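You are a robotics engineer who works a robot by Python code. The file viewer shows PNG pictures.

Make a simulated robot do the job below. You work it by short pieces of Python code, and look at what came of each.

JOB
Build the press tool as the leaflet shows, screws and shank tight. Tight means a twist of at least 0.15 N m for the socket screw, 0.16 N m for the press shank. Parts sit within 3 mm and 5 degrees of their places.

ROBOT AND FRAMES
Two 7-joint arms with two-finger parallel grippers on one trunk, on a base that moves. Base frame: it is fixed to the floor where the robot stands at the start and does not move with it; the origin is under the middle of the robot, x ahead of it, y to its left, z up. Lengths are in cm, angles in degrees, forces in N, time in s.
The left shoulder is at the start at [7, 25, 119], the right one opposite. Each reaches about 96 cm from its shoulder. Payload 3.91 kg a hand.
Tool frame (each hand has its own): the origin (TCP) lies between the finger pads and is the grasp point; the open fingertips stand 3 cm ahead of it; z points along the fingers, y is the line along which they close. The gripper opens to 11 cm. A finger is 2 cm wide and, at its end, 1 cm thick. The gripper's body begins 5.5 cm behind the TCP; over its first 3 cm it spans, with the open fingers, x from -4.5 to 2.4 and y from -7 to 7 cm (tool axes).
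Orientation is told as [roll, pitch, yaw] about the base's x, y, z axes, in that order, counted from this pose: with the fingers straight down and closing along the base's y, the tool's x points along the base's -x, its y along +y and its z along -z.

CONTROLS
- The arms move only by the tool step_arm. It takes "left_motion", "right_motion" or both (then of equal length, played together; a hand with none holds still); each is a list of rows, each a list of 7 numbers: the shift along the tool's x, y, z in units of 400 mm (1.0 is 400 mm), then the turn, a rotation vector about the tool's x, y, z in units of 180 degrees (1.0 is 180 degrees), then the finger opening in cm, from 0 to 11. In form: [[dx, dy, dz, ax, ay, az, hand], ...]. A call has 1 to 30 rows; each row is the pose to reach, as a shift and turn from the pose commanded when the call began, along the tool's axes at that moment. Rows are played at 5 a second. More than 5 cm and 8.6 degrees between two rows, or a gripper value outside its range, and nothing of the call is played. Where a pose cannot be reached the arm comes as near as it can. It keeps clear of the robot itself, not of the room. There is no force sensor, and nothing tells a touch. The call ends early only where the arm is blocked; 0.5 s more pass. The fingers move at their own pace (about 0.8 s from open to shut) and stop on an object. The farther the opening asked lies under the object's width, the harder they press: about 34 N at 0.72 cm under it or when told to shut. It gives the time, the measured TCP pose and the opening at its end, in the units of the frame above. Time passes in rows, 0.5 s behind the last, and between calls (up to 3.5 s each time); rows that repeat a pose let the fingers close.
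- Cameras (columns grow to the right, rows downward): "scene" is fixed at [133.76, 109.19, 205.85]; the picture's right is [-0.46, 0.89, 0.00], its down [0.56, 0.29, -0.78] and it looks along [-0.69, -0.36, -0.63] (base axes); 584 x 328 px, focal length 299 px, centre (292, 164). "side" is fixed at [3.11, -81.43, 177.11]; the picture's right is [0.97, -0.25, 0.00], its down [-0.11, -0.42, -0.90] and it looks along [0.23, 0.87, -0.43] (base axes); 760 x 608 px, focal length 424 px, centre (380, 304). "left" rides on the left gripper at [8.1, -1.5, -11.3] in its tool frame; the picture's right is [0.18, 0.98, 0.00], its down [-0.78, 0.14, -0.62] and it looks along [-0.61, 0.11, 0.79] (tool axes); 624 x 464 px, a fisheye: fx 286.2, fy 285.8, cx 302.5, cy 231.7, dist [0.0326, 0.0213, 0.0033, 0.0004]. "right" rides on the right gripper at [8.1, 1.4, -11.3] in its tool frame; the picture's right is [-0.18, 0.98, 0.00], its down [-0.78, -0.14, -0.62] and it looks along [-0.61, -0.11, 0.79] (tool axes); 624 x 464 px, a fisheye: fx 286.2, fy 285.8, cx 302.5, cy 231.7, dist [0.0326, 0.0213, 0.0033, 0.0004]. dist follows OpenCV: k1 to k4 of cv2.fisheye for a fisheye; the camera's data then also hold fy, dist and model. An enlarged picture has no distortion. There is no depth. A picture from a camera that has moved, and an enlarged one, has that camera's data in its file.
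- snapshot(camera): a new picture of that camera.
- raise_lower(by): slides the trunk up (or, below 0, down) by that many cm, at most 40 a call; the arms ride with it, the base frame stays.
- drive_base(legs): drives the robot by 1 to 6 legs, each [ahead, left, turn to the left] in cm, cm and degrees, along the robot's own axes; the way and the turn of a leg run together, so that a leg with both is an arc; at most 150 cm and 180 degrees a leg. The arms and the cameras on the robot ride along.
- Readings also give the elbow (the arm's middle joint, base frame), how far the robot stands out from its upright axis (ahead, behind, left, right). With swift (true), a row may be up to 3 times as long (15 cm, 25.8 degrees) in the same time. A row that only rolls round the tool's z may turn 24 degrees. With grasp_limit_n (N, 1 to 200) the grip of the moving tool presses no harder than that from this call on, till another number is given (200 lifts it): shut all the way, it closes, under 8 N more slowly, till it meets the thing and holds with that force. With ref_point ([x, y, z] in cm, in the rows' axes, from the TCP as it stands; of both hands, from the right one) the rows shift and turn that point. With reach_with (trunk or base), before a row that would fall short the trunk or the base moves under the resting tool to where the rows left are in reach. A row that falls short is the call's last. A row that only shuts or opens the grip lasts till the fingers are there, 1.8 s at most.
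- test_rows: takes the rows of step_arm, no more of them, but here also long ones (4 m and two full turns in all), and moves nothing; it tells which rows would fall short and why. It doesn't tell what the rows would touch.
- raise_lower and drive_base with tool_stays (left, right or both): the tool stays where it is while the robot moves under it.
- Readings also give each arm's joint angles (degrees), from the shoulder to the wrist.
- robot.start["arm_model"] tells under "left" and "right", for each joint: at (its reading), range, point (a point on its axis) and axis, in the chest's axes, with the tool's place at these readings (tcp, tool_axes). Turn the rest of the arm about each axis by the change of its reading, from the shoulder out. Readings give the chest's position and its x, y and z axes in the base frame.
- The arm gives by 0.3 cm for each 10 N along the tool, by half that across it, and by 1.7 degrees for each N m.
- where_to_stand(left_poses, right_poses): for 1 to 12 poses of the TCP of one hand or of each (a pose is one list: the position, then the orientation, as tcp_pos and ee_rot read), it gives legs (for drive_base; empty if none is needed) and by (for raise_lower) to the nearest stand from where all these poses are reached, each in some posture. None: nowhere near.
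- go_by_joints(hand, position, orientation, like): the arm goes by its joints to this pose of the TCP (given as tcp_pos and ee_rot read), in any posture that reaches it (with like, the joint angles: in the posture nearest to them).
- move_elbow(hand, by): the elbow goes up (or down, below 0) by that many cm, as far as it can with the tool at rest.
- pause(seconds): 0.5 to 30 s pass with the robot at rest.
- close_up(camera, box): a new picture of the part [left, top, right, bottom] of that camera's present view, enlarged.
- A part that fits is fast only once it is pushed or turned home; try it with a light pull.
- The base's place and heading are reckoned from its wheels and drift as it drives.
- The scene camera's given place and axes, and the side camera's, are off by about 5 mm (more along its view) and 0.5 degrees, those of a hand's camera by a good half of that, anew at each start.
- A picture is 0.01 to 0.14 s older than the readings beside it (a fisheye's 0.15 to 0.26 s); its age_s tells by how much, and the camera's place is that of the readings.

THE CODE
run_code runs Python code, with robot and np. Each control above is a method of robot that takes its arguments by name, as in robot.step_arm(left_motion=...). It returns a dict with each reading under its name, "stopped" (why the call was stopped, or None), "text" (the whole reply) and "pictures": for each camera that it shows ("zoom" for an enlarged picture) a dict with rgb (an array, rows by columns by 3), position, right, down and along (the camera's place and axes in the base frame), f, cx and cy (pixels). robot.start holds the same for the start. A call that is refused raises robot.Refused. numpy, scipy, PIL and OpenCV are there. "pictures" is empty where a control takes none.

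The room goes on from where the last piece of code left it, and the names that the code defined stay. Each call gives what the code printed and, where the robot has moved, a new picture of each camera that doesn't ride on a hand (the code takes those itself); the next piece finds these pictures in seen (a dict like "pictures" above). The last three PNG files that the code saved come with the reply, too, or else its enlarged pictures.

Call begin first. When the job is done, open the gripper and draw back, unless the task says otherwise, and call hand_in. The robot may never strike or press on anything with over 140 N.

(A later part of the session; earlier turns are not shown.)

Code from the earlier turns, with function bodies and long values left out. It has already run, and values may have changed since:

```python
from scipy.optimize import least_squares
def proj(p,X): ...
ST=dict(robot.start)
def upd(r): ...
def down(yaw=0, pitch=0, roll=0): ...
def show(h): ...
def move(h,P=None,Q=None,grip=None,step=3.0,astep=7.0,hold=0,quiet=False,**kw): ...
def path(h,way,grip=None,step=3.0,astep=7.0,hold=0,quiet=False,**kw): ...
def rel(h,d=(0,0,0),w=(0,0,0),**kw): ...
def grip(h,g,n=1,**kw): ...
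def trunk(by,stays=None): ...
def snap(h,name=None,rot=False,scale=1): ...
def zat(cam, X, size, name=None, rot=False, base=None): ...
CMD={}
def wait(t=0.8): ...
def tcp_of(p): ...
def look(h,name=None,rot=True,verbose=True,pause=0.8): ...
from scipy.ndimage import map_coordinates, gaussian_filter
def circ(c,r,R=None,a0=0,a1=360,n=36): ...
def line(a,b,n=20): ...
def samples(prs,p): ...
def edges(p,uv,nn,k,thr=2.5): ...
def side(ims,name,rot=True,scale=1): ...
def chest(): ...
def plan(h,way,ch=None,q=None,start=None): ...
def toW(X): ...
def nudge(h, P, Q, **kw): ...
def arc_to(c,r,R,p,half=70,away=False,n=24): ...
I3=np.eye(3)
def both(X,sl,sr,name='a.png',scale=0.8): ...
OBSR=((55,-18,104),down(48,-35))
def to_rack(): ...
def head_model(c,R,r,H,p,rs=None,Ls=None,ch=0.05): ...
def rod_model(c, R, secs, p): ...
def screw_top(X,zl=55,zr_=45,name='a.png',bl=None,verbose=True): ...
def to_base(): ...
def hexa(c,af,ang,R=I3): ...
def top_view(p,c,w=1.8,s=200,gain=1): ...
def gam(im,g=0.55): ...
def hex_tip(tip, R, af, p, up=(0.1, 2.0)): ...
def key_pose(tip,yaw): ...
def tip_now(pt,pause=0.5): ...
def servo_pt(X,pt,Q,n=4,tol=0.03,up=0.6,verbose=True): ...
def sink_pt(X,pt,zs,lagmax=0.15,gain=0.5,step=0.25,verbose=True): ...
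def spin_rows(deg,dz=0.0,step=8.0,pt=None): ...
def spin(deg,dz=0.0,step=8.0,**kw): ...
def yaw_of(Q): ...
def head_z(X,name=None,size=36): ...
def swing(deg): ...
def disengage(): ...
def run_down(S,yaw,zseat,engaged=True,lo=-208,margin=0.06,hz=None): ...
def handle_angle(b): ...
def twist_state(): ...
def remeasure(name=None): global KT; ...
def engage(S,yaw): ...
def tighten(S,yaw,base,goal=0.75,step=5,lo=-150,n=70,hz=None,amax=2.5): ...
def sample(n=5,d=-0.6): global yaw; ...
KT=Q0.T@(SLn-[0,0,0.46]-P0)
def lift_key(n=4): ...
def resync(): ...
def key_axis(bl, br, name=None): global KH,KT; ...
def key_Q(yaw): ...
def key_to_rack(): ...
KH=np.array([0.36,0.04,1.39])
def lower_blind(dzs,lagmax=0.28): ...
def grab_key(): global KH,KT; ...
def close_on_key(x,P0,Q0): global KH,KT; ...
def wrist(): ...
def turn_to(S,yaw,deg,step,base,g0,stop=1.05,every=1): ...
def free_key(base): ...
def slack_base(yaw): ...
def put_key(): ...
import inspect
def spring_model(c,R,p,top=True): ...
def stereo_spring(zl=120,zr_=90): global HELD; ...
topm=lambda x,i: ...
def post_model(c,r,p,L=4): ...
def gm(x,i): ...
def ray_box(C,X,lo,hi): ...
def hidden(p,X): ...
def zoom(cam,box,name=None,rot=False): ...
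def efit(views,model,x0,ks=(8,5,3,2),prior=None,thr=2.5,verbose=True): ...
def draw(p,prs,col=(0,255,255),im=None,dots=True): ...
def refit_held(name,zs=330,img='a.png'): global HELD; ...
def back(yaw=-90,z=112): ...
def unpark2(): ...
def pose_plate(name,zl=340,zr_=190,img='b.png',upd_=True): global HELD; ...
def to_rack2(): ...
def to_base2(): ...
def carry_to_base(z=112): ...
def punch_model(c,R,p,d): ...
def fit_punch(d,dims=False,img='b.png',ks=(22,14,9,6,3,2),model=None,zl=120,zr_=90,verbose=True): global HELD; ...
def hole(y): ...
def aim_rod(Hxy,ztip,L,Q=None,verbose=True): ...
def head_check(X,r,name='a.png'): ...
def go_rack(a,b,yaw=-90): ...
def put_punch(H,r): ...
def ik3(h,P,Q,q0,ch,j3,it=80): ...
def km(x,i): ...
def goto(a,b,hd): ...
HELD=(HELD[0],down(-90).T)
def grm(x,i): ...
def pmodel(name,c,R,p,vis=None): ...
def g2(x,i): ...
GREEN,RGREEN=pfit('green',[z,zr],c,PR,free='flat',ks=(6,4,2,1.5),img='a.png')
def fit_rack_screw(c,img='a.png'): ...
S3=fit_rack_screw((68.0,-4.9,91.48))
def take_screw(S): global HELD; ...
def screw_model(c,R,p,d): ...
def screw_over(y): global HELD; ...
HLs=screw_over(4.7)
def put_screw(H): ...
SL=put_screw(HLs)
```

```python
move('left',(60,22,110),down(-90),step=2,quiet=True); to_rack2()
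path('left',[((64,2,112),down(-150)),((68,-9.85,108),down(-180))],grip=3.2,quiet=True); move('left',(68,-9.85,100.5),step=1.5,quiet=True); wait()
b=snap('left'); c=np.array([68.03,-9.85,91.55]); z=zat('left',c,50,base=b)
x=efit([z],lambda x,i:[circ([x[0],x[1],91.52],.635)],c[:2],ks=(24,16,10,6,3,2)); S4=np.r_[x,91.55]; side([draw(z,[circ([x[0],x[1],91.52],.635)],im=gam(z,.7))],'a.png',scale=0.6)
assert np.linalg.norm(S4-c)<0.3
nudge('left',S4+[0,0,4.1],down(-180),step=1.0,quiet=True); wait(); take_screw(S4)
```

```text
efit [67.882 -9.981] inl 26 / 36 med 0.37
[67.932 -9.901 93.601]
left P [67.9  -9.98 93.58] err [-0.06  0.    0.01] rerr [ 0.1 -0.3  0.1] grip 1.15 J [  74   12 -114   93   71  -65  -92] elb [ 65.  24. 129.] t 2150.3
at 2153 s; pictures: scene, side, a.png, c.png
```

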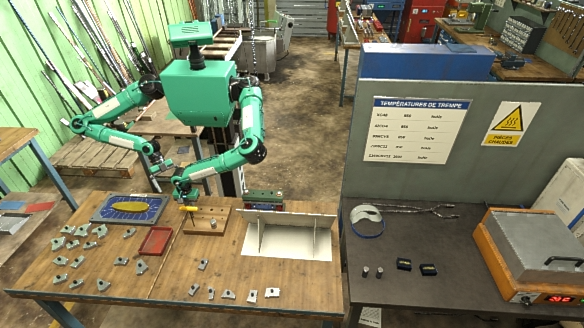

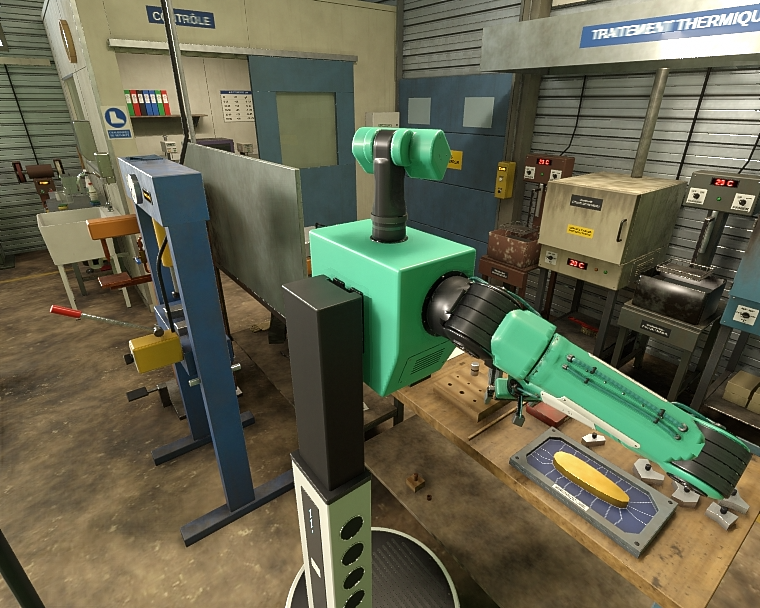

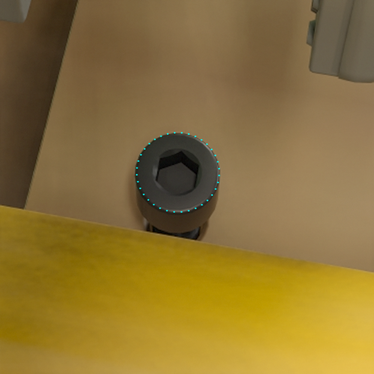

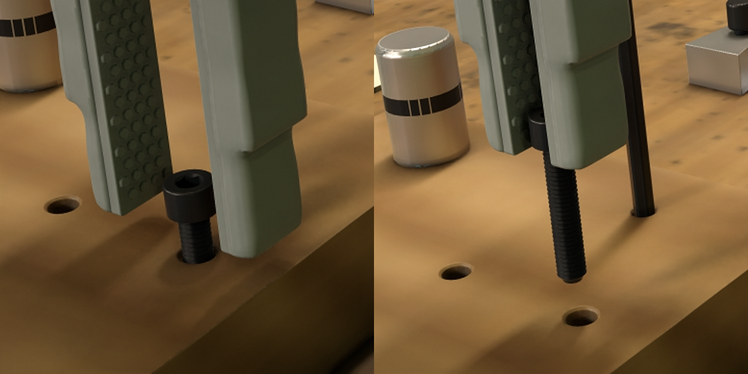

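```python
show('right'); HRs=screw_over(-4.7)
t=tip_now(HELD[0]-HELD[1][:,2]*4.8)[0]; assert np.linalg.norm((t-HRs)[:2])<0.09
SR=put_screw(HRs); show('right')
```

```text
right P [ 56.67 -23.39 103.02] err [-0.33 -0.39  0.02] rerr [ 0.4 -0.2 -0.2] grip 11.0 J [  45   60  -90  138 -158   53 -137] elb [ 42. -67. 126.] t 2152.6
 efit [ 0.013 -0.041  0.074  0.418  1.387] inl 111 / 176 med 0.51
 top [ 59.041  20.527 105.9  ] tip [ 58.943  20.563 101.101] lean [ 1.169 -0.43 ] held [-0.042  0.053  1.976] dims [4.8]
  tip err [-0.098 -0.035 -1.252] [-0.43 -1.17 -0.1 ]
  tip err [ 0.1   -0.03  -0.181] [-0.4  -0.44 -0.07]
  tip err [0.011 0.005 0.055] [ 0.13 -0.   -0.09]
 efit [ 0.002 -0.007 -0.015  0.175 -0.231] inl 101 / 182 med 0.67
 top [ 58.839  20.522 104.591] tip [58.86  20.526 99.791] lean [-0.246 -0.046] held [-0.049  0.055  1.991] dims [4.8]
[58.844 20.524 99.419]
  z 99.45 at 99.39 lag -0.06 xy [-0.051 -0.001] grip 1.15
  z 99.20 at 99.15 lag -0.05 xy [0.016 0.06 ] grip 1.15
  z 98.80 at 98.81 lag 0.01 xy [0.039 0.004] grip 1.15
  z 98.10 at 98.01 lag -0.09 xy [0.024 0.069] grip 1.15
  z 97.50 at 97.39 lag -0.11 xy [ 0.084 -0.025] grip 1.15
  z 97.15 at 97.01 lag -0.14 xy [0.017 0.071] grip 1.15
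  z 96.80 at 96.75 lag -0.05 xy [-0.048  0.014] grip 1.15
  z 96.40 at 96.37 lag -0.03 xy [ 0.006 -0.008] grip 1.15
  z 96.20 at 96.06 lag -0.14 xy [ 0.027 -0.003] grip 1.15
  z 96.00 at 96.05 lag 0.05 xy [ 0.03  -0.005] grip 1.15
  z 95.85 at 96.05 lag 0.20 xy [ 0.03  -0.013] grip 1.15
 efit [ 58.854  20.522 100.879] inl 57 / 120 med 0.85
right P [ 48.83   4.   110.44] err [-0.17  0.   -0.06] rerr [ 0.  -0.1  0. ] grip 11.0 J [  75    5 -112  132 -154   75  -99] elb [ 65. -35. 130.] t 2187.1
at 2187 s; pictures: scene, side, b.png, a.png
```

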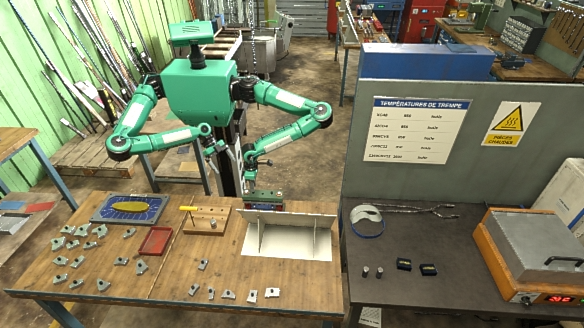

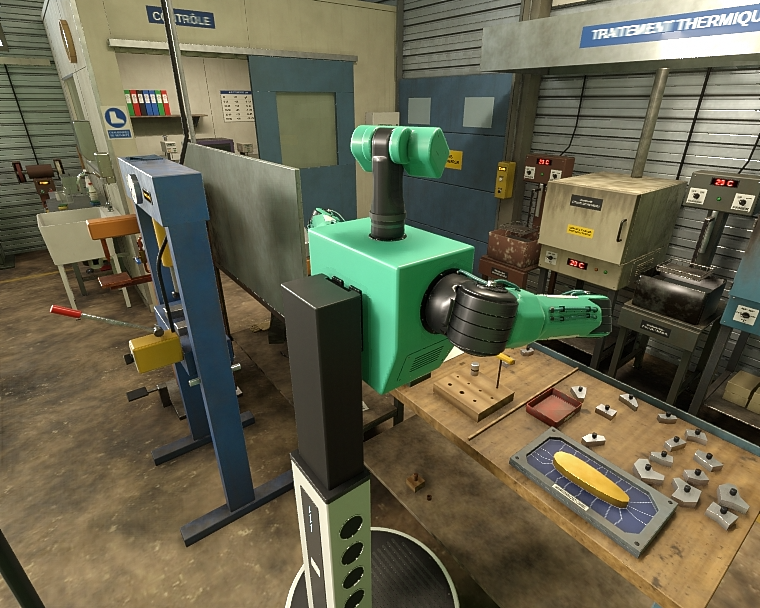

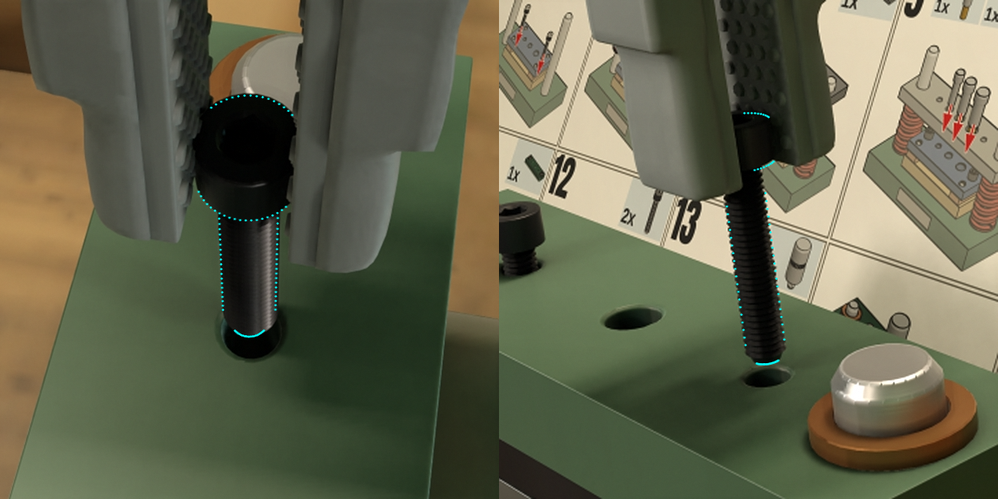

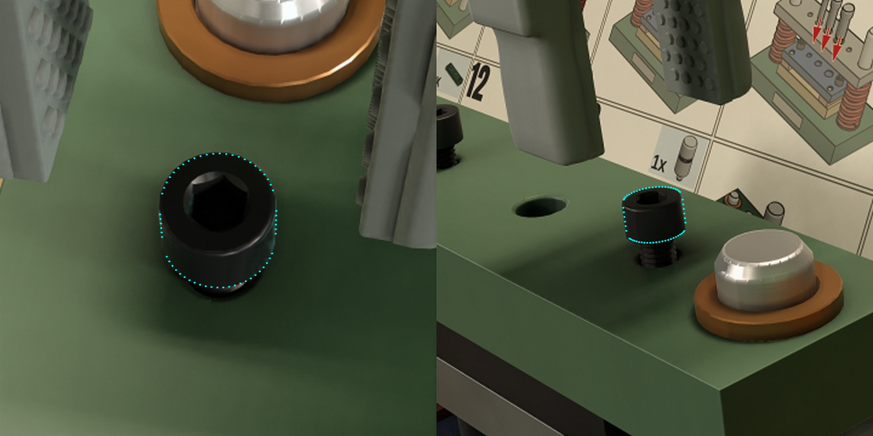

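```python
def socket_angle(S,bl,name=None):
    z=zat('left',S,36,base=bl); best=None
    g=gam(z,.5); p=dict(z); p['rgb']=g; p.pop('sm',None)
    xc=efit([p],lambda x,i:[circ([x[0],x[1],S[2]-.03],.635)],S[:2],ks=(12,6,3,2),verbose=False); c=np.r_[xc,S[2]]
    sc=[]
    for a in range(0,60,2):
        X,Tn=samples(hexa(c,0.64,a),p); uv=proj(p,X); tg=proj(p,X+Tn*.01)-uv; tg/=np.linalg.norm(tg,axis=1)[:,None]; nn=np.c_[-tg[:,1],tg[:,0]]
        G=gaussian_filter(g.astype(float).mean(2),1.0); f=lambda q:map_coordinates(G,[q[:,1],q[:,0]],order=1)
        sc.append(max(np.sqrt(abs(f(uv+nn*(o+2))-f(uv+nn*(o-2)))).mean() for o in range(-6,7,2)))
    a=2*int(np.argmax(sc)); x=efit([p],lambda x,i:hexa(c+[x[2],x[3],0],x[1],x[0]),[a,.64,0,0],ks=(6,4,2),prior=[10,.05,.02,.02],thr=1.0,verbose=False)
    print(' socket',c.round(3),'angle',x[0].round(1),'af',x[1].round(3)); return x[0]%60,c,draw(p,hexa(c+[x[2],x[3],0],x[1],x[0]))
ims=[];ANG={}
for nm,S in (('R',SR),('L',SL)):
    move('left',(S[0]+1.0,S[1]-5.5,106),down(-90),step=1.5,quiet=True); bl=look('left',verbose=False); a,c,im=socket_angle(S,bl); ANG[nm]=a; ims.append(im)
side(ims,'a.png',scale=0.7); print(ANG); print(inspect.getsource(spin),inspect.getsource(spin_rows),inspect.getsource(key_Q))
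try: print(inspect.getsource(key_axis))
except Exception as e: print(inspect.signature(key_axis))
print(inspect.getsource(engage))
```

```text
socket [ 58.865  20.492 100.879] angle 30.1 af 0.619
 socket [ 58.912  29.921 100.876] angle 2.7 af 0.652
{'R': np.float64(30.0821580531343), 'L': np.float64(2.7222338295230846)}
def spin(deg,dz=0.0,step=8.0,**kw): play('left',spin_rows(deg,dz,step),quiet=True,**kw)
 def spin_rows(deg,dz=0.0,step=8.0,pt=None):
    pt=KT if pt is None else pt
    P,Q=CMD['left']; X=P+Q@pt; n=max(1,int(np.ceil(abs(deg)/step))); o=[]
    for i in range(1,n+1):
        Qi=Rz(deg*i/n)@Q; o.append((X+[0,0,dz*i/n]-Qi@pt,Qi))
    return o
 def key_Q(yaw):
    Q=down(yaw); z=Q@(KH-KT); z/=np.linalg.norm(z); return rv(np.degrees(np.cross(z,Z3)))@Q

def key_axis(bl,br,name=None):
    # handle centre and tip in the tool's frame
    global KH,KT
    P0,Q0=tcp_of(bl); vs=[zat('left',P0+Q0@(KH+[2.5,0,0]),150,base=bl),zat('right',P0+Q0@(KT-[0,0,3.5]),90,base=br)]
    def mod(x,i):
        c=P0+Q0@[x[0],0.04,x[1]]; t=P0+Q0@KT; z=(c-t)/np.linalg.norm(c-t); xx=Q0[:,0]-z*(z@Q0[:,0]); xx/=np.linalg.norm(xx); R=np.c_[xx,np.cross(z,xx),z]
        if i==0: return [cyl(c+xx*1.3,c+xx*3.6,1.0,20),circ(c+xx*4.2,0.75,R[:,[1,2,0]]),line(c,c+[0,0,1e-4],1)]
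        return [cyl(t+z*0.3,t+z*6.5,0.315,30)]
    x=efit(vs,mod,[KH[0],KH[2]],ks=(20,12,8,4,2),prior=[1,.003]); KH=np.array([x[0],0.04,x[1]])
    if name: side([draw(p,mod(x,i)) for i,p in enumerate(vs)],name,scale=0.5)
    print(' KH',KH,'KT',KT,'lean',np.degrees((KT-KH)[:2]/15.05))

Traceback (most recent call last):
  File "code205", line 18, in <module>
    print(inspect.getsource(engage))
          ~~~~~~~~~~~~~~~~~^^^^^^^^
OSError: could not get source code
at 2192 s; pictures: scene, side, a.png
```

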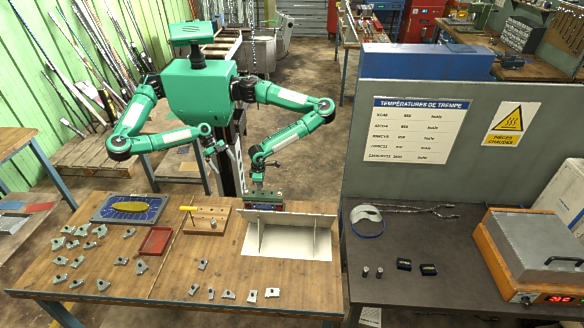

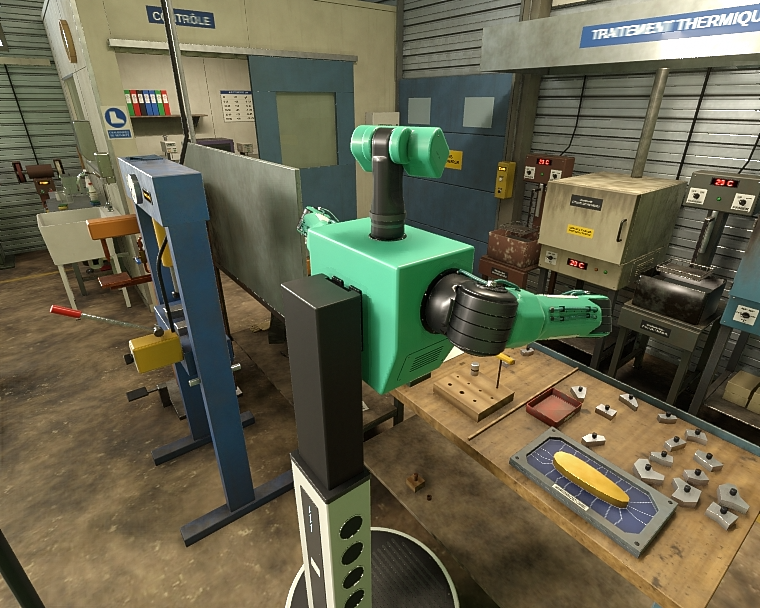

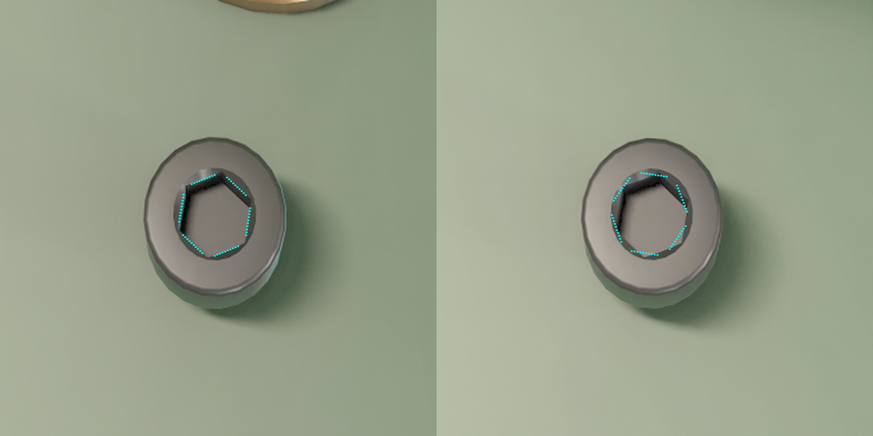

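```python
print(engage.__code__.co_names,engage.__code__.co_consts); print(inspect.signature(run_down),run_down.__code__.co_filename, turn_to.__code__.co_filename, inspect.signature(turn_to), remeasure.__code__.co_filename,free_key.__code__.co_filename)
to_base=to_base2
def to_rack(): path('right',[((52,-4,106),down(48,-36)),((56,-18,103.5),OBSR[1])],step=3,quiet=True); upd(robot.move_elbow(hand='right',by=float(131-toW(ST['right_elbow'])[2])))
move('left',(60,22,111),down(-90),step=2,quiet=True); to_rack(); move('left',(73.6,-7.4,111),down(-90),step=2.5,grip=4.0,quiet=True)
xk_,P0,Q0=grab_key(); print(P0)
```

```text
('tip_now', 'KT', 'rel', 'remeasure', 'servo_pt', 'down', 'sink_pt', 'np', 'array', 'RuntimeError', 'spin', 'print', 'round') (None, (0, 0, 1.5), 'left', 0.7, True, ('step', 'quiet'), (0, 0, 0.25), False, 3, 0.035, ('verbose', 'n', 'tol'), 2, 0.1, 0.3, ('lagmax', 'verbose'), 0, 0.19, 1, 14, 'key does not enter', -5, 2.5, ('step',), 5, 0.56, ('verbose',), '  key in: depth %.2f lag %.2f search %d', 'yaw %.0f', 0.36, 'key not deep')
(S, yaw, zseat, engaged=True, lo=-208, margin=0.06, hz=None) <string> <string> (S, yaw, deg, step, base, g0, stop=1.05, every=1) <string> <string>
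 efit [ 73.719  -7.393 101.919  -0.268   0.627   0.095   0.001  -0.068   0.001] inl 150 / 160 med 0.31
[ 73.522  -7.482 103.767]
at 2202 s; pictures: scene, side, a.png
```

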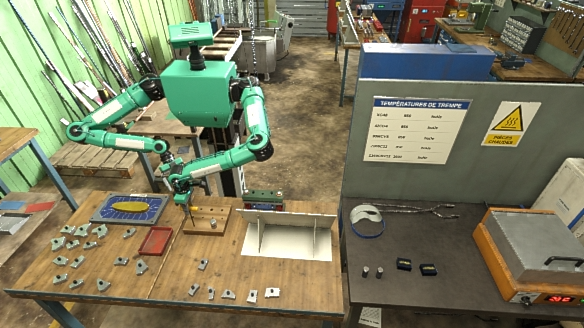

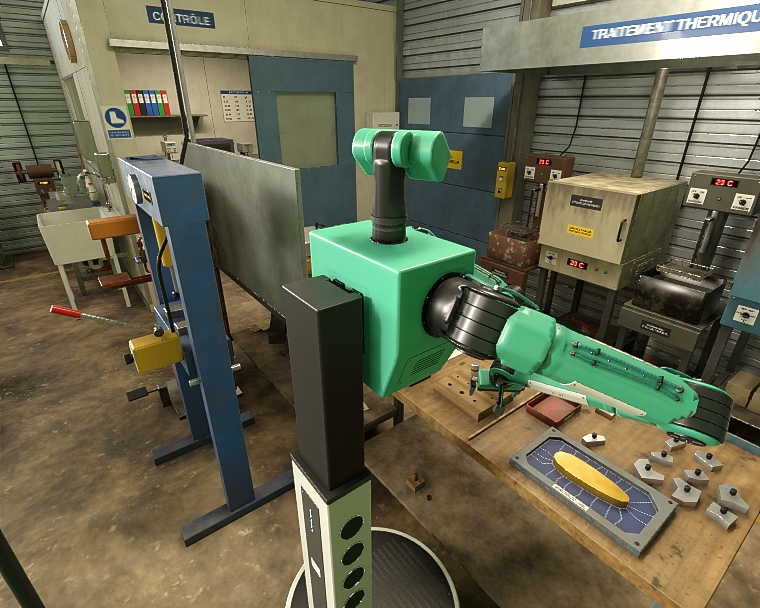

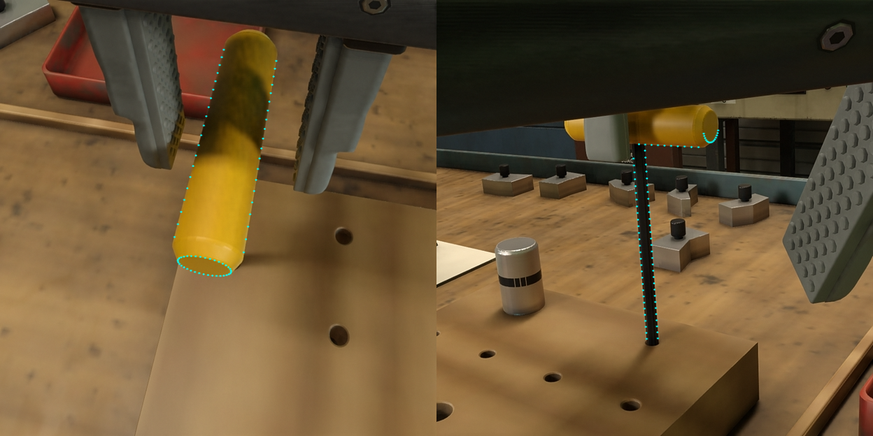

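```python
xk_[1]+=xk_[7]/2; close_on_key(xk_,P0,Q0)
move('left',(59,24,119),step=1.5,quiet=True)
d=145.5-chest()[0][2]; trunk(d,stays='both'); resync()
bl=remeasure('a.png'); br=look('right',pause=0,verbose=False); key_axis(bl,br,'b.png'); bl=remeasure('a.png'); print(KT,KH); show('left'); show('right')
```

```text
left P [ 73.78  -7.41 101.93] err [ 0.01 -0.03  0.03] rerr [-0.1  0.1  0.2] grip 1.87 J [  78   18 -104   93   77  -73  -11] elb [ 65.  27. 132.] t 2204.7
left P [ 73.9   -7.34 106.34] err [ 0.13  0.04 -0.06] rerr [-0.1  0.1  0.2] grip 1.87 J [  81   19 -102   96   80  -76  -11] elb [ 65.  28. 135.] t 2207.2
left P [ 59.14  23.83 119.1 ] err [ 0.14 -0.17  0.1 ] rerr [ 0.  0. -0.] grip 1.87 J [  88   74 -102  135   80  -81  -28] elb [ 39.  55. 145.] t 2220.6
right P [ 48.55   3.95 110.35] err [-0.45 -0.05 -0.15] rerr [-0.1  0.2 -0.1] grip 11.0 J [  72    5 -116  129 -160   72  -98] elb [ 64. -35. 132.] t 2220.6
 efit [ 0.315  0.025 15.242  0.309] inl 93 / 132 med 0.24
 efit [-0.032 -0.   ] inl 57 / 119 med 0.53
 KH [-0.032  0.04  -0.   ] KT [ 0.315  0.025 15.242] lean [ 1.323 -0.058]
 efit [ 0.079  0.06  15.209  0.322] inl 68 / 132 med 0.23
[ 0.079  0.06  15.209] [-0.032  0.04  -0.   ]
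left P [ 59.16  23.82 119.15] err [ 0.01 -0.03  0.03] rerr [-0.1  0.1 -0. ] grip 1.87 J [  88   74 -102  135   80  -81  -28] elb [ 40.  55. 145.] t 2222.4
right P [ 48.59   3.95 110.4 ] err [-0.41 -0.05 -0.1 ] rerr [-0.1  0.2 -0.1] grip 11.0 J [  72    5 -116  129 -160   72  -98] elb [ 65. -35. 132.] t 2222.4
at 2222 s; pictures: scene, side, b.png, a.png
```

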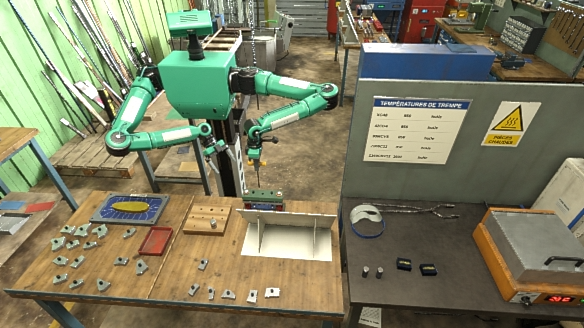

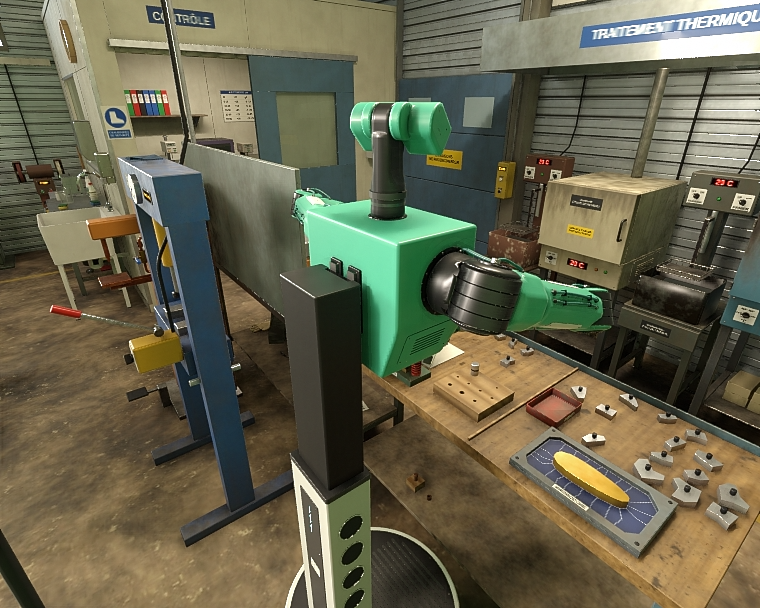

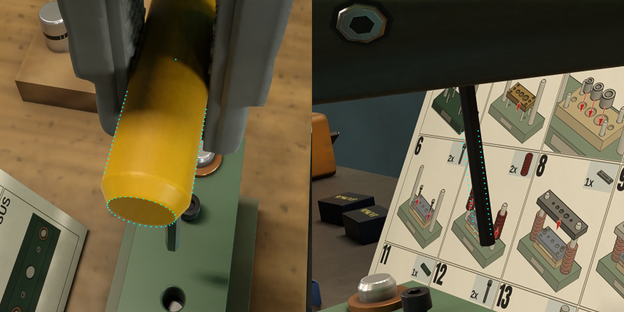

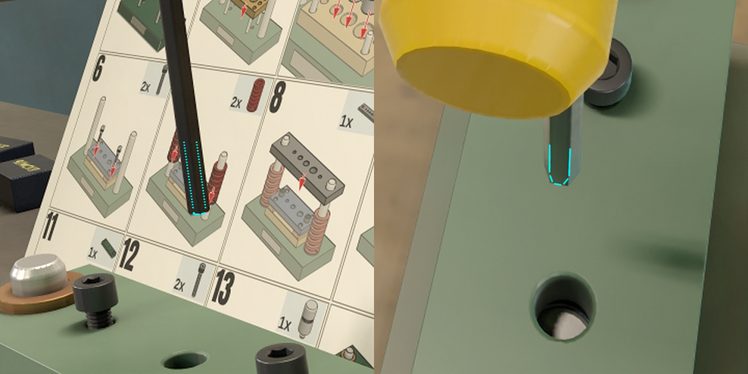

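```python
src='''
def efit(views,model,x0,ks=(8,5,3,2),prior=None,thr=2.5,verbose=True):
    x=np.array(x0,float);x0=x.copy(); prior=np.ones(len(x))*0.3 if prior is None else 1/np.array(prior,float)
    for k in ks:
        D=[]; n=0; f=max(0.5,k/4)
        for i,p in enumerate(views):
            X,Tn=samples(model(x,i),p); uv=proj(p,X); tg=proj(p,X+Tn*0.01)-uv; tg/=np.linalg.norm(tg,axis=1)[:,None]+1e-12; nn=np.c_[-tg[:,1],tg[:,0]]
            e,ok=edges(p,uv,nn,k,thr); vis=~hidden(p,X); n+=vis.sum(); D.append((e,nn,ok&vis))
        def raw(y): return np.concatenate([(((proj(p,samples(model(y,i),p)[0])-e)*nn).sum(1))[ok] for i,(p,(e,nn,ok)) in enumerate(zip(views,D))])
        def res(y):
            r=raw(y); return np.r_[np.sign(r)*f*np.sqrt(np.log1p((r/f)**2)),(y-x0)*prior]
        x=least_squares(res,x).x
    r=raw(x)
    if verbose: print(' efit',x.round(3),'inl',(abs(r)<1).sum(),'/',n,'med',np.median(abs(r)).round(2))
    return x
def key_tip(bl,br,guess,name='b.png',zr_=45,af=0.59,up=2.0,ks=(5,3,2),verbose=True,**kw):
    P0,Q0=tcp_of(bl); g=P0+Q0@guess; vs=[zat('right',g+[0,0,.7],zr_,base=br),zat('left',g+[0,0,.5],55,base=bl)]
    FR=[hex_tip(g,Q0,af,p)[1] for p in vs]
    def mod(x,i):
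        t=P0+Q0@x[:3]; z=t-(P0+Q0@KH); z/=np.linalg.norm(z); V,_=hex_tip(t,Q0,af,vs[i]); fr=FR[i]; m=[]
        for k in range(6):
            if fr[k]!=fr[k-1]: m.append(line(t+V[k]-z*0.1,t+V[k]-z*(up if i==0 else 1.6),24))
            if fr[k]: m.append(line(t+V[k]*.85+V[(k+1)%6]*.15,t+V[k]*.15+V[(k+1)%6]*.85,6))
        return m
    G=[];S=[]
    for i,p in enumerate(vs):
        a=gaussian_filter(np.sqrt(np.asarray(p['rgb']).astype(float)*255),(1.5,1.5,0)); gy,gx=np.gradient(a,axis=(0,1)); G.append(np.sqrt(np.sqrt((gx**2+gy**2).mean(2))))
        S.append(samples(mod(guess,i),p)[0])
    gr=np.array(np.meshgrid(np.arange(-.5,.51,.025),np.arange(-.4,.41,.025),np.arange(-.3,.31,.03))).reshape(3,-1).T; sc=-0.3*(gr**2).sum(1)
    for p,X,g_ in zip(vs,S,G):
        uv=proj(p,X); J=np.array([(proj(p,X+Q0[:,k]*.1)-uv).mean(0)/.1 for k in range(3)]); q=uv[None]+(gr@J)[:,None]
        sc=sc+map_coordinates(g_,[q[...,1],q[...,0]],order=0,mode='nearest').mean(1)
    x=efit(vs,mod,guess+gr[sc.argmax()],ks=ks,prior=[.3,.3,.3],verbose=verbose)
    if name: side([draw(p,mod(x,i),im=gam(p,.7)) for i,p in enumerate(vs)],name,scale=0.6)
    return x[:3]
def remeasure(name=None):
    global KT
    bl=look('left',verbose=False,pause=0.5); br=look('right',pause=0,verbose=False)
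    KT=key_tip(bl,br,KT,name=name); return bl
'''
open('lib27.py','w').write(src); exec(compile(src,'lib27.py','exec'))
KT=np.array([0.05,0.04,15.1]); bl=remeasure('a.png'); br=look('right',pause=0,verbose=False); key_axis(bl,br,'b.png')
```

```text
efit [-0.105 -0.069 15.098] inl 73 / 132 med 0.47
 efit [-0.087 -0.   ] inl 75 / 119 med 0.75
 KH [-0.087  0.04  -0.   ] KT [-0.105 -0.069 15.098] lean [-0.066 -0.416]
at 2223 s; pictures: scene, side, a.png, b.png
```

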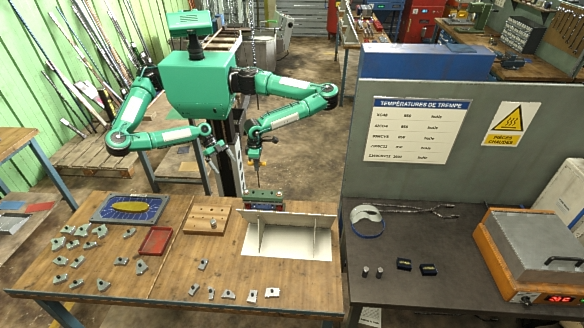

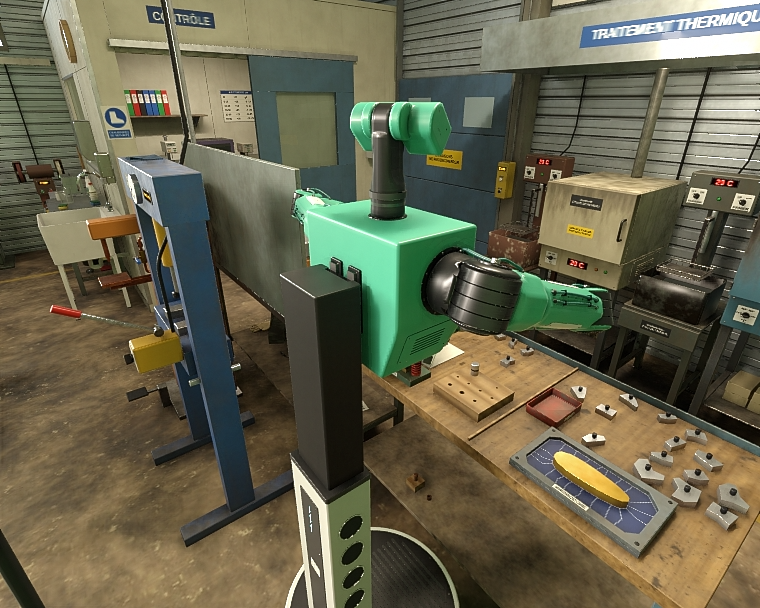

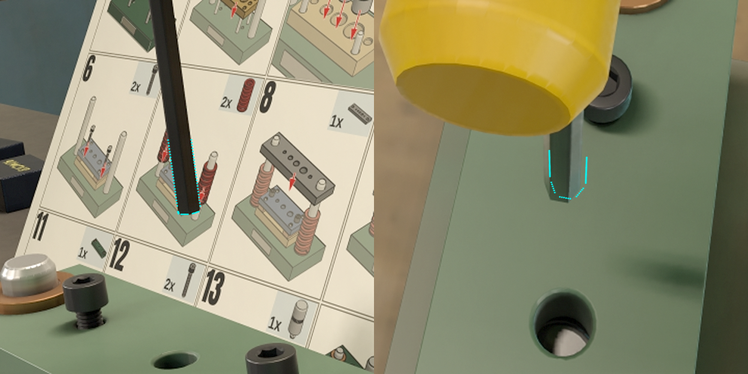

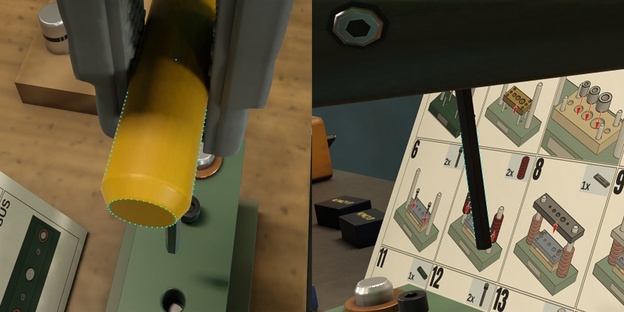

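```python
src=open('lib27.py').read().replace("if fr[k]!=fr[k-1]: m.append","if fr[k] or fr[k-1]: m.append"); open('lib27.py','w').write(src); exec(compile(src,'lib27.py','exec'))
KT=np.array([0.0,0.04,15.1]); bl=remeasure('a.png'); k1=KT.copy()
q=plan('left',[((58.9,29.9,118),down(0)),((58.9,29.9,118),down(90))])
move('left',(58.9,29.9,118),down(-90),step=1.5,quiet=True); swing(180); resync(); bl=remeasure('b.png'); print(k1,KT); show('left')
```

```text
efit [ 0.045  0.019 15.147] inl 162 / 228 med 0.53
 plan left [ 58.9  29.9 118. ] J [  85   83 -101  131   79  -79   50] res 0.00 margin 10 elb [ 34.  56. 145.] wrist [ 59.  30. 137.]
 plan left [ 58.9  29.9 118. ] J [  84   83 -100  131   79  -79  140] res 0.00 margin 13 elb [ 34.  56. 144.] wrist [ 59.  30. 137.]
 efit [-0.01   0.022 15.148] inl 193 / 228 med 0.67
[ 0.045  0.019 15.147] [-0.01   0.022 15.148]
left P [ 58.9   29.74 117.85] err [-0.05 -0.09 -0.13] rerr [-0.1 -0.1  0.1] grip 1.87 J [ 77  83 -93 132  78 -80 140] elb [ 34.  56. 144.] t 2229.4
at 2229 s; pictures: scene, side, a.png, b.png
```

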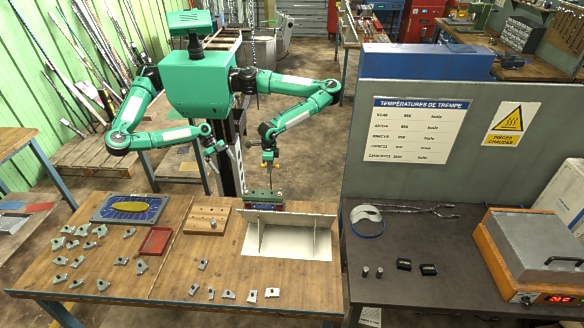

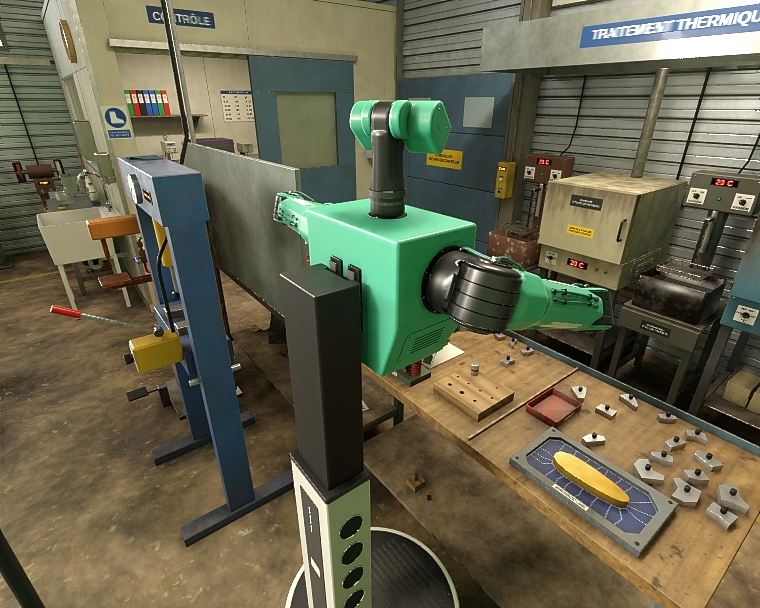

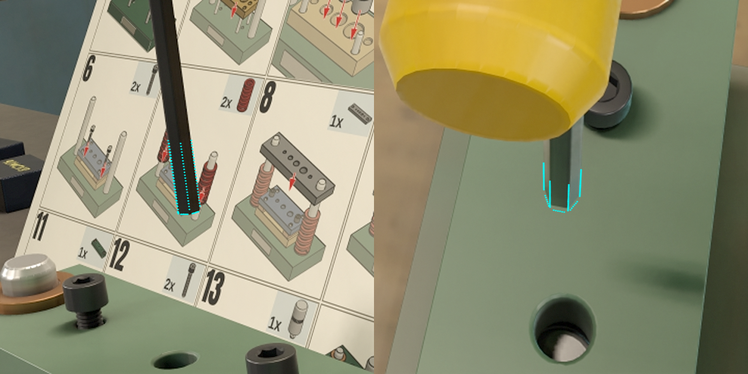

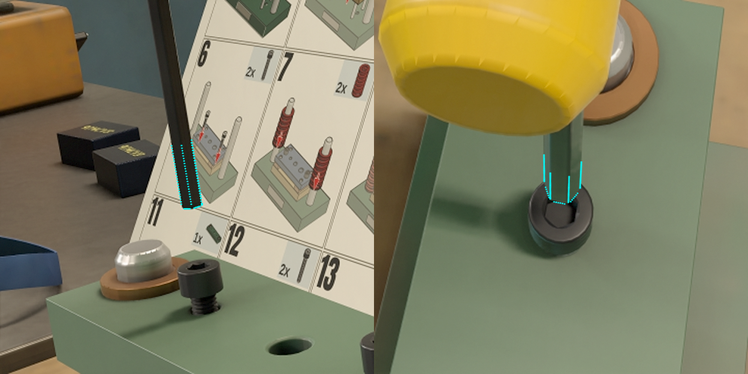

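```python
KT=(KT+k1)/2; SL=np.array([58.90,29.93,100.87]); SR=np.array([58.855,20.515,100.875])
print(head_z(SL)[0],head_z(SR)[0])
yaw=engage(SL,90); z,zr=both(SL,55,40); print(head_z(SL)[0])
```

```text
100.86596114501519 100.84430935073132
 efit [-0.004  0.021 15.157] inl 183 / 228 med 0.67
  key in: depth 0.44 lag 0.12 search 0 [-0.02  0.01] yaw 90
100.84947314952166
at 2241 s; pictures: scene, side, a.png
```

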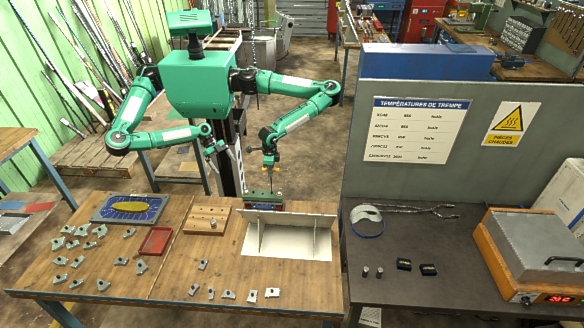

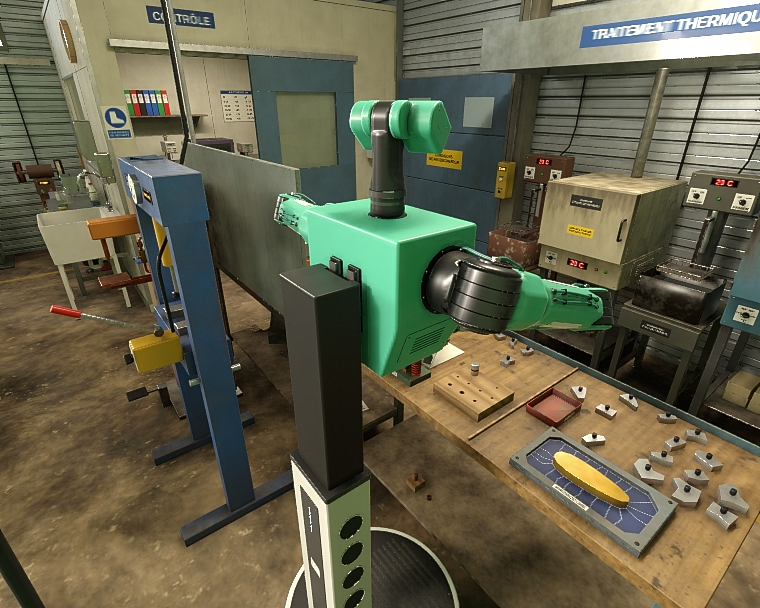

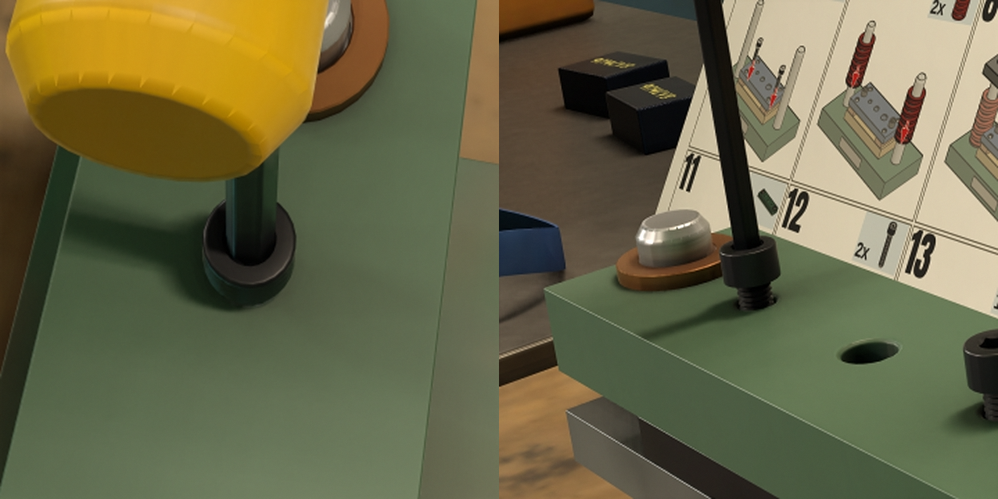

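```python
SL[2]=100.855
SL,yaw=run_down(SL,yaw,100.275,lo=-207.5); print(SL,yaw); z,zr=both(SL,55,36)
```

```text
turned 298 to yaw -208; head 100.751 expected 100.752 grip 1.87 J7 -157
 efit [-0.01   0.098 15.162] inl 195 / 228 med 0.49
  key in: depth 0.44 lag 0.12 search 0 [-0.02  0.  ] yaw 96
 turned 303 to yaw -208; head 100.649 expected 100.646 grip 1.87 J7 -157
 efit [-0.016  0.128 15.143] inl 173 / 228 med 0.49
  key in: depth 0.43 lag 0.13 search 0 [-0.02  0.02] yaw 96
 turned 303 to yaw -208; head 100.537 expected 100.542 grip 1.87 J7 -157
 efit [ 0.012  0.18  15.153] inl 200 / 228 med 0.48
  key in: depth 0.43 lag 0.13 search 0 [-0.02 -0.  ] yaw 96
 turned 303 to yaw -208; head 100.441 expected 100.434 grip 1.87 J7 -158
 efit [ 0.04   0.211 15.139] inl 191 / 228 med 0.32
  key in: depth 0.43 lag 0.13 search 0 [0.02 0.01] yaw 96
 turned 296 to yaw -200; head 100.294 expected 100.335 grip 1.87 J7 -150
 efit [-0.054  0.312 15.143] inl 146 / 228 med 0.52
  key in: depth 0.43 lag 0.13 search 0 [-0.03 -0.04] yaw 43
[ 58.9    29.93  100.314] 42.53831705643171
at 2369 s; pictures: scene, side, a.png
```

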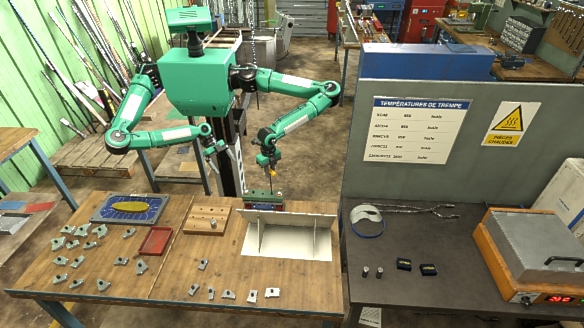

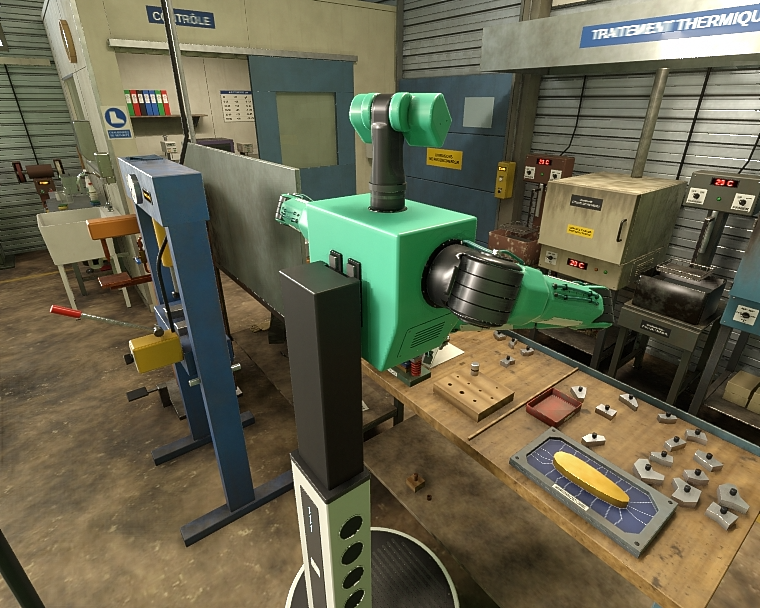

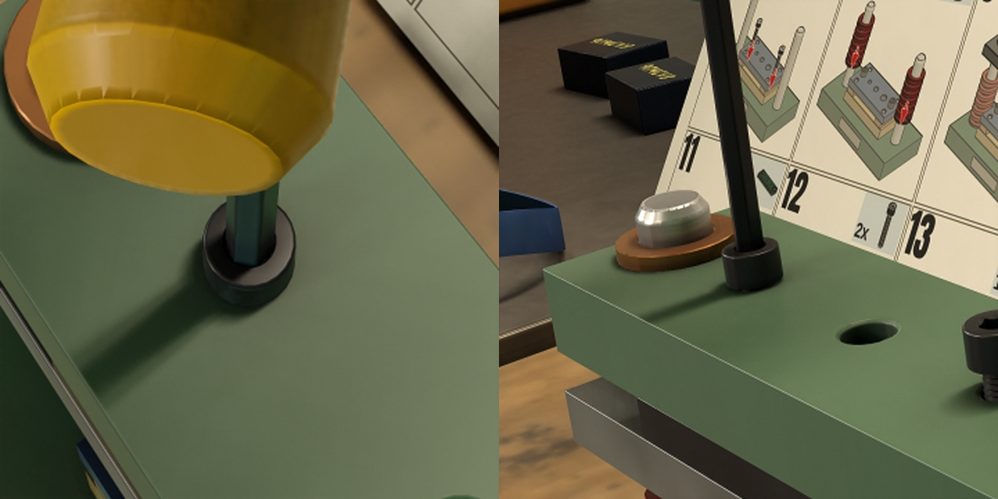

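```python
base=slack_base(yaw); g0=ST['left_grip_width']
yaw,firm=turn_to(SL,yaw,240,8,base,g0,stop=0.8); print(head_z(SL)[0]); show('left'); z,zr=both(SL,55,36)
```

```text
slack [ 0.   -0.02  0.01  0.51]
  lags -0.03 0.2 -0.04 0.17 0.28 0.02 -0.09 0.25 -0.09 0.12 0.21 -0.0 0.15 0.01 0.24 0.02 0.29 0.03 0.13 0.07 0.16 0.07 -0.29 0.22 0.01 0.1 0.21 -0.16 0.3 0.15 | yaw -197.5
100.25904869055583
left P [ 59.15  30.16 114.95] err [0.08 0.02 0.15] rerr [-0.1 -0.1  0.3] grip 1.87 J [  66   81  -88  129   73  -75 -148] elb [ 34.  56. 144.] t 2415.0
at 2415 s; pictures: scene, side, a.png
```

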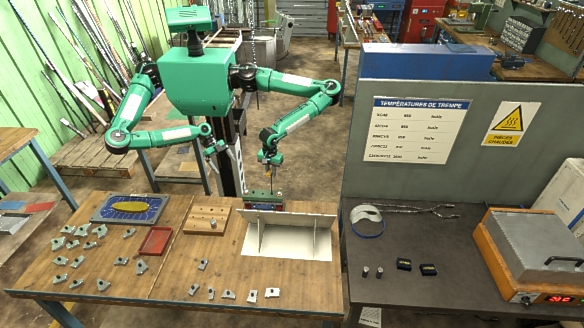

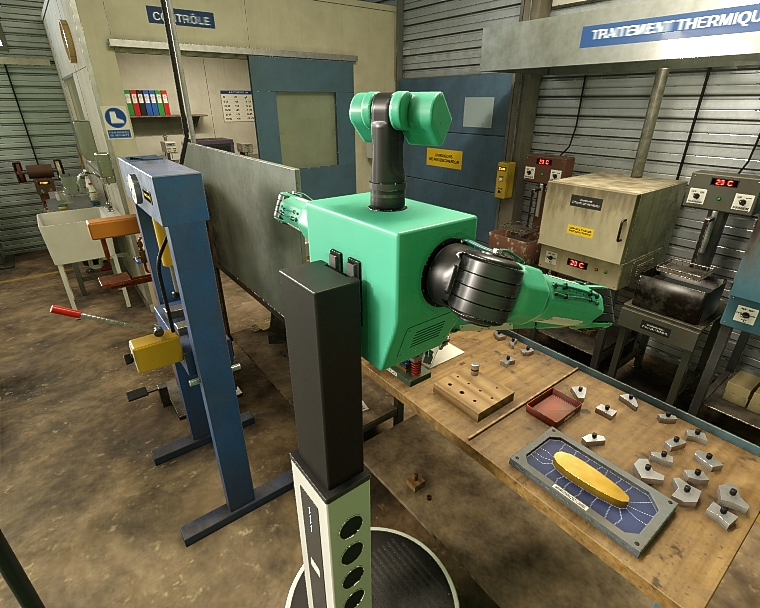

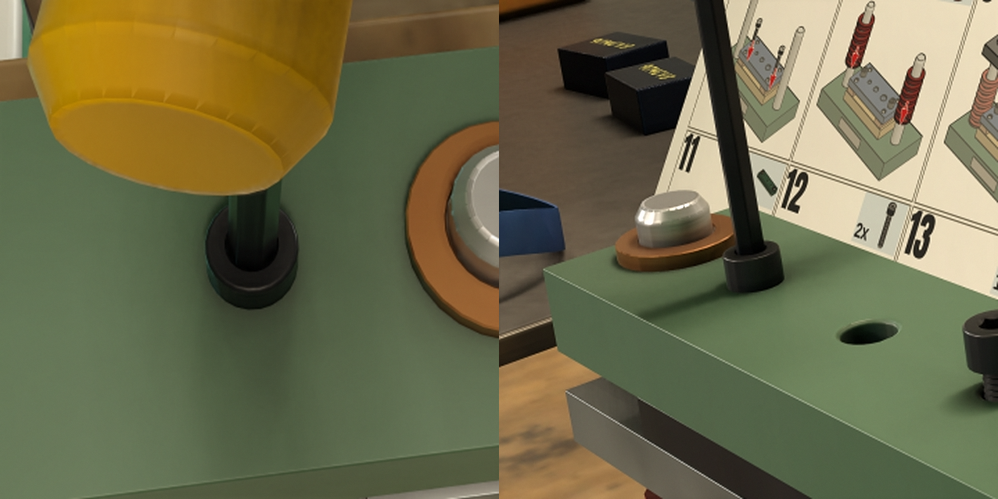

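```python
def reseat(S,yaw,base,top=108):
    yaw+=free_key(base); back=60*int((top-yaw)//60); swing(back); yaw+=back
    return engage(S,yaw)
SL[2]=100.245; yaw=reseat(SL,yaw,base+0.1); base=slack_base(yaw); print(base,KT)
base=0.2 if abs(base-0.2)<0.35 else base
yaw,firm=turn_to(SL,yaw,120,6,base,g0,stop=0.7)
if not firm: yaw,firm=turn_to(SL,yaw,130,2.5,base,g0,stop=0.8)
print(head_z(SL)[0],yaw,firm); show('left'); z,zr=both(SL,55,36)
```

```text
key free after 3.0 deg back
 efit [-0.063  0.337 15.121] inl 188 / 228 med 0.29
  key in: depth 0.41 lag 0.15 search 0 [-0.02  0.01] yaw 106
  slack [0.14 0.17 0.18 0.16]
0.16167845304941225 [-0.063  0.337 15.121]
  lags -0.03 -0.05 -0.15 -0.15 0.16 0.08 0.14 0.22 -0.16 0.02 0.26 -0.1 0.13 0.18 0.09 0.2 0.14 0.37 0.45 0.29 | yaw -14.5
  lags 0.34 0.42 0.32 0.5 0.39 0.51 0.41 0.6 0.44 0.67 0.41 0.51 0.51 0.53 0.55 0.71 0.78 0.64 0.69 0.81
  firm at yaw -64.5 wrist 0.81 grip 1.88
100.23966983728171 -64.46168294356829 True
left P [ 58.65  29.6  114.93] err [0.03 0.03 0.21] rerr [0.4 0.2 1. ] grip 1.88 J [ 68  81 -91 130  72 -76 -12] elb [ 35.  56. 144.] t 2494.7
at 2495 s; pictures: scene, side, a.png
```

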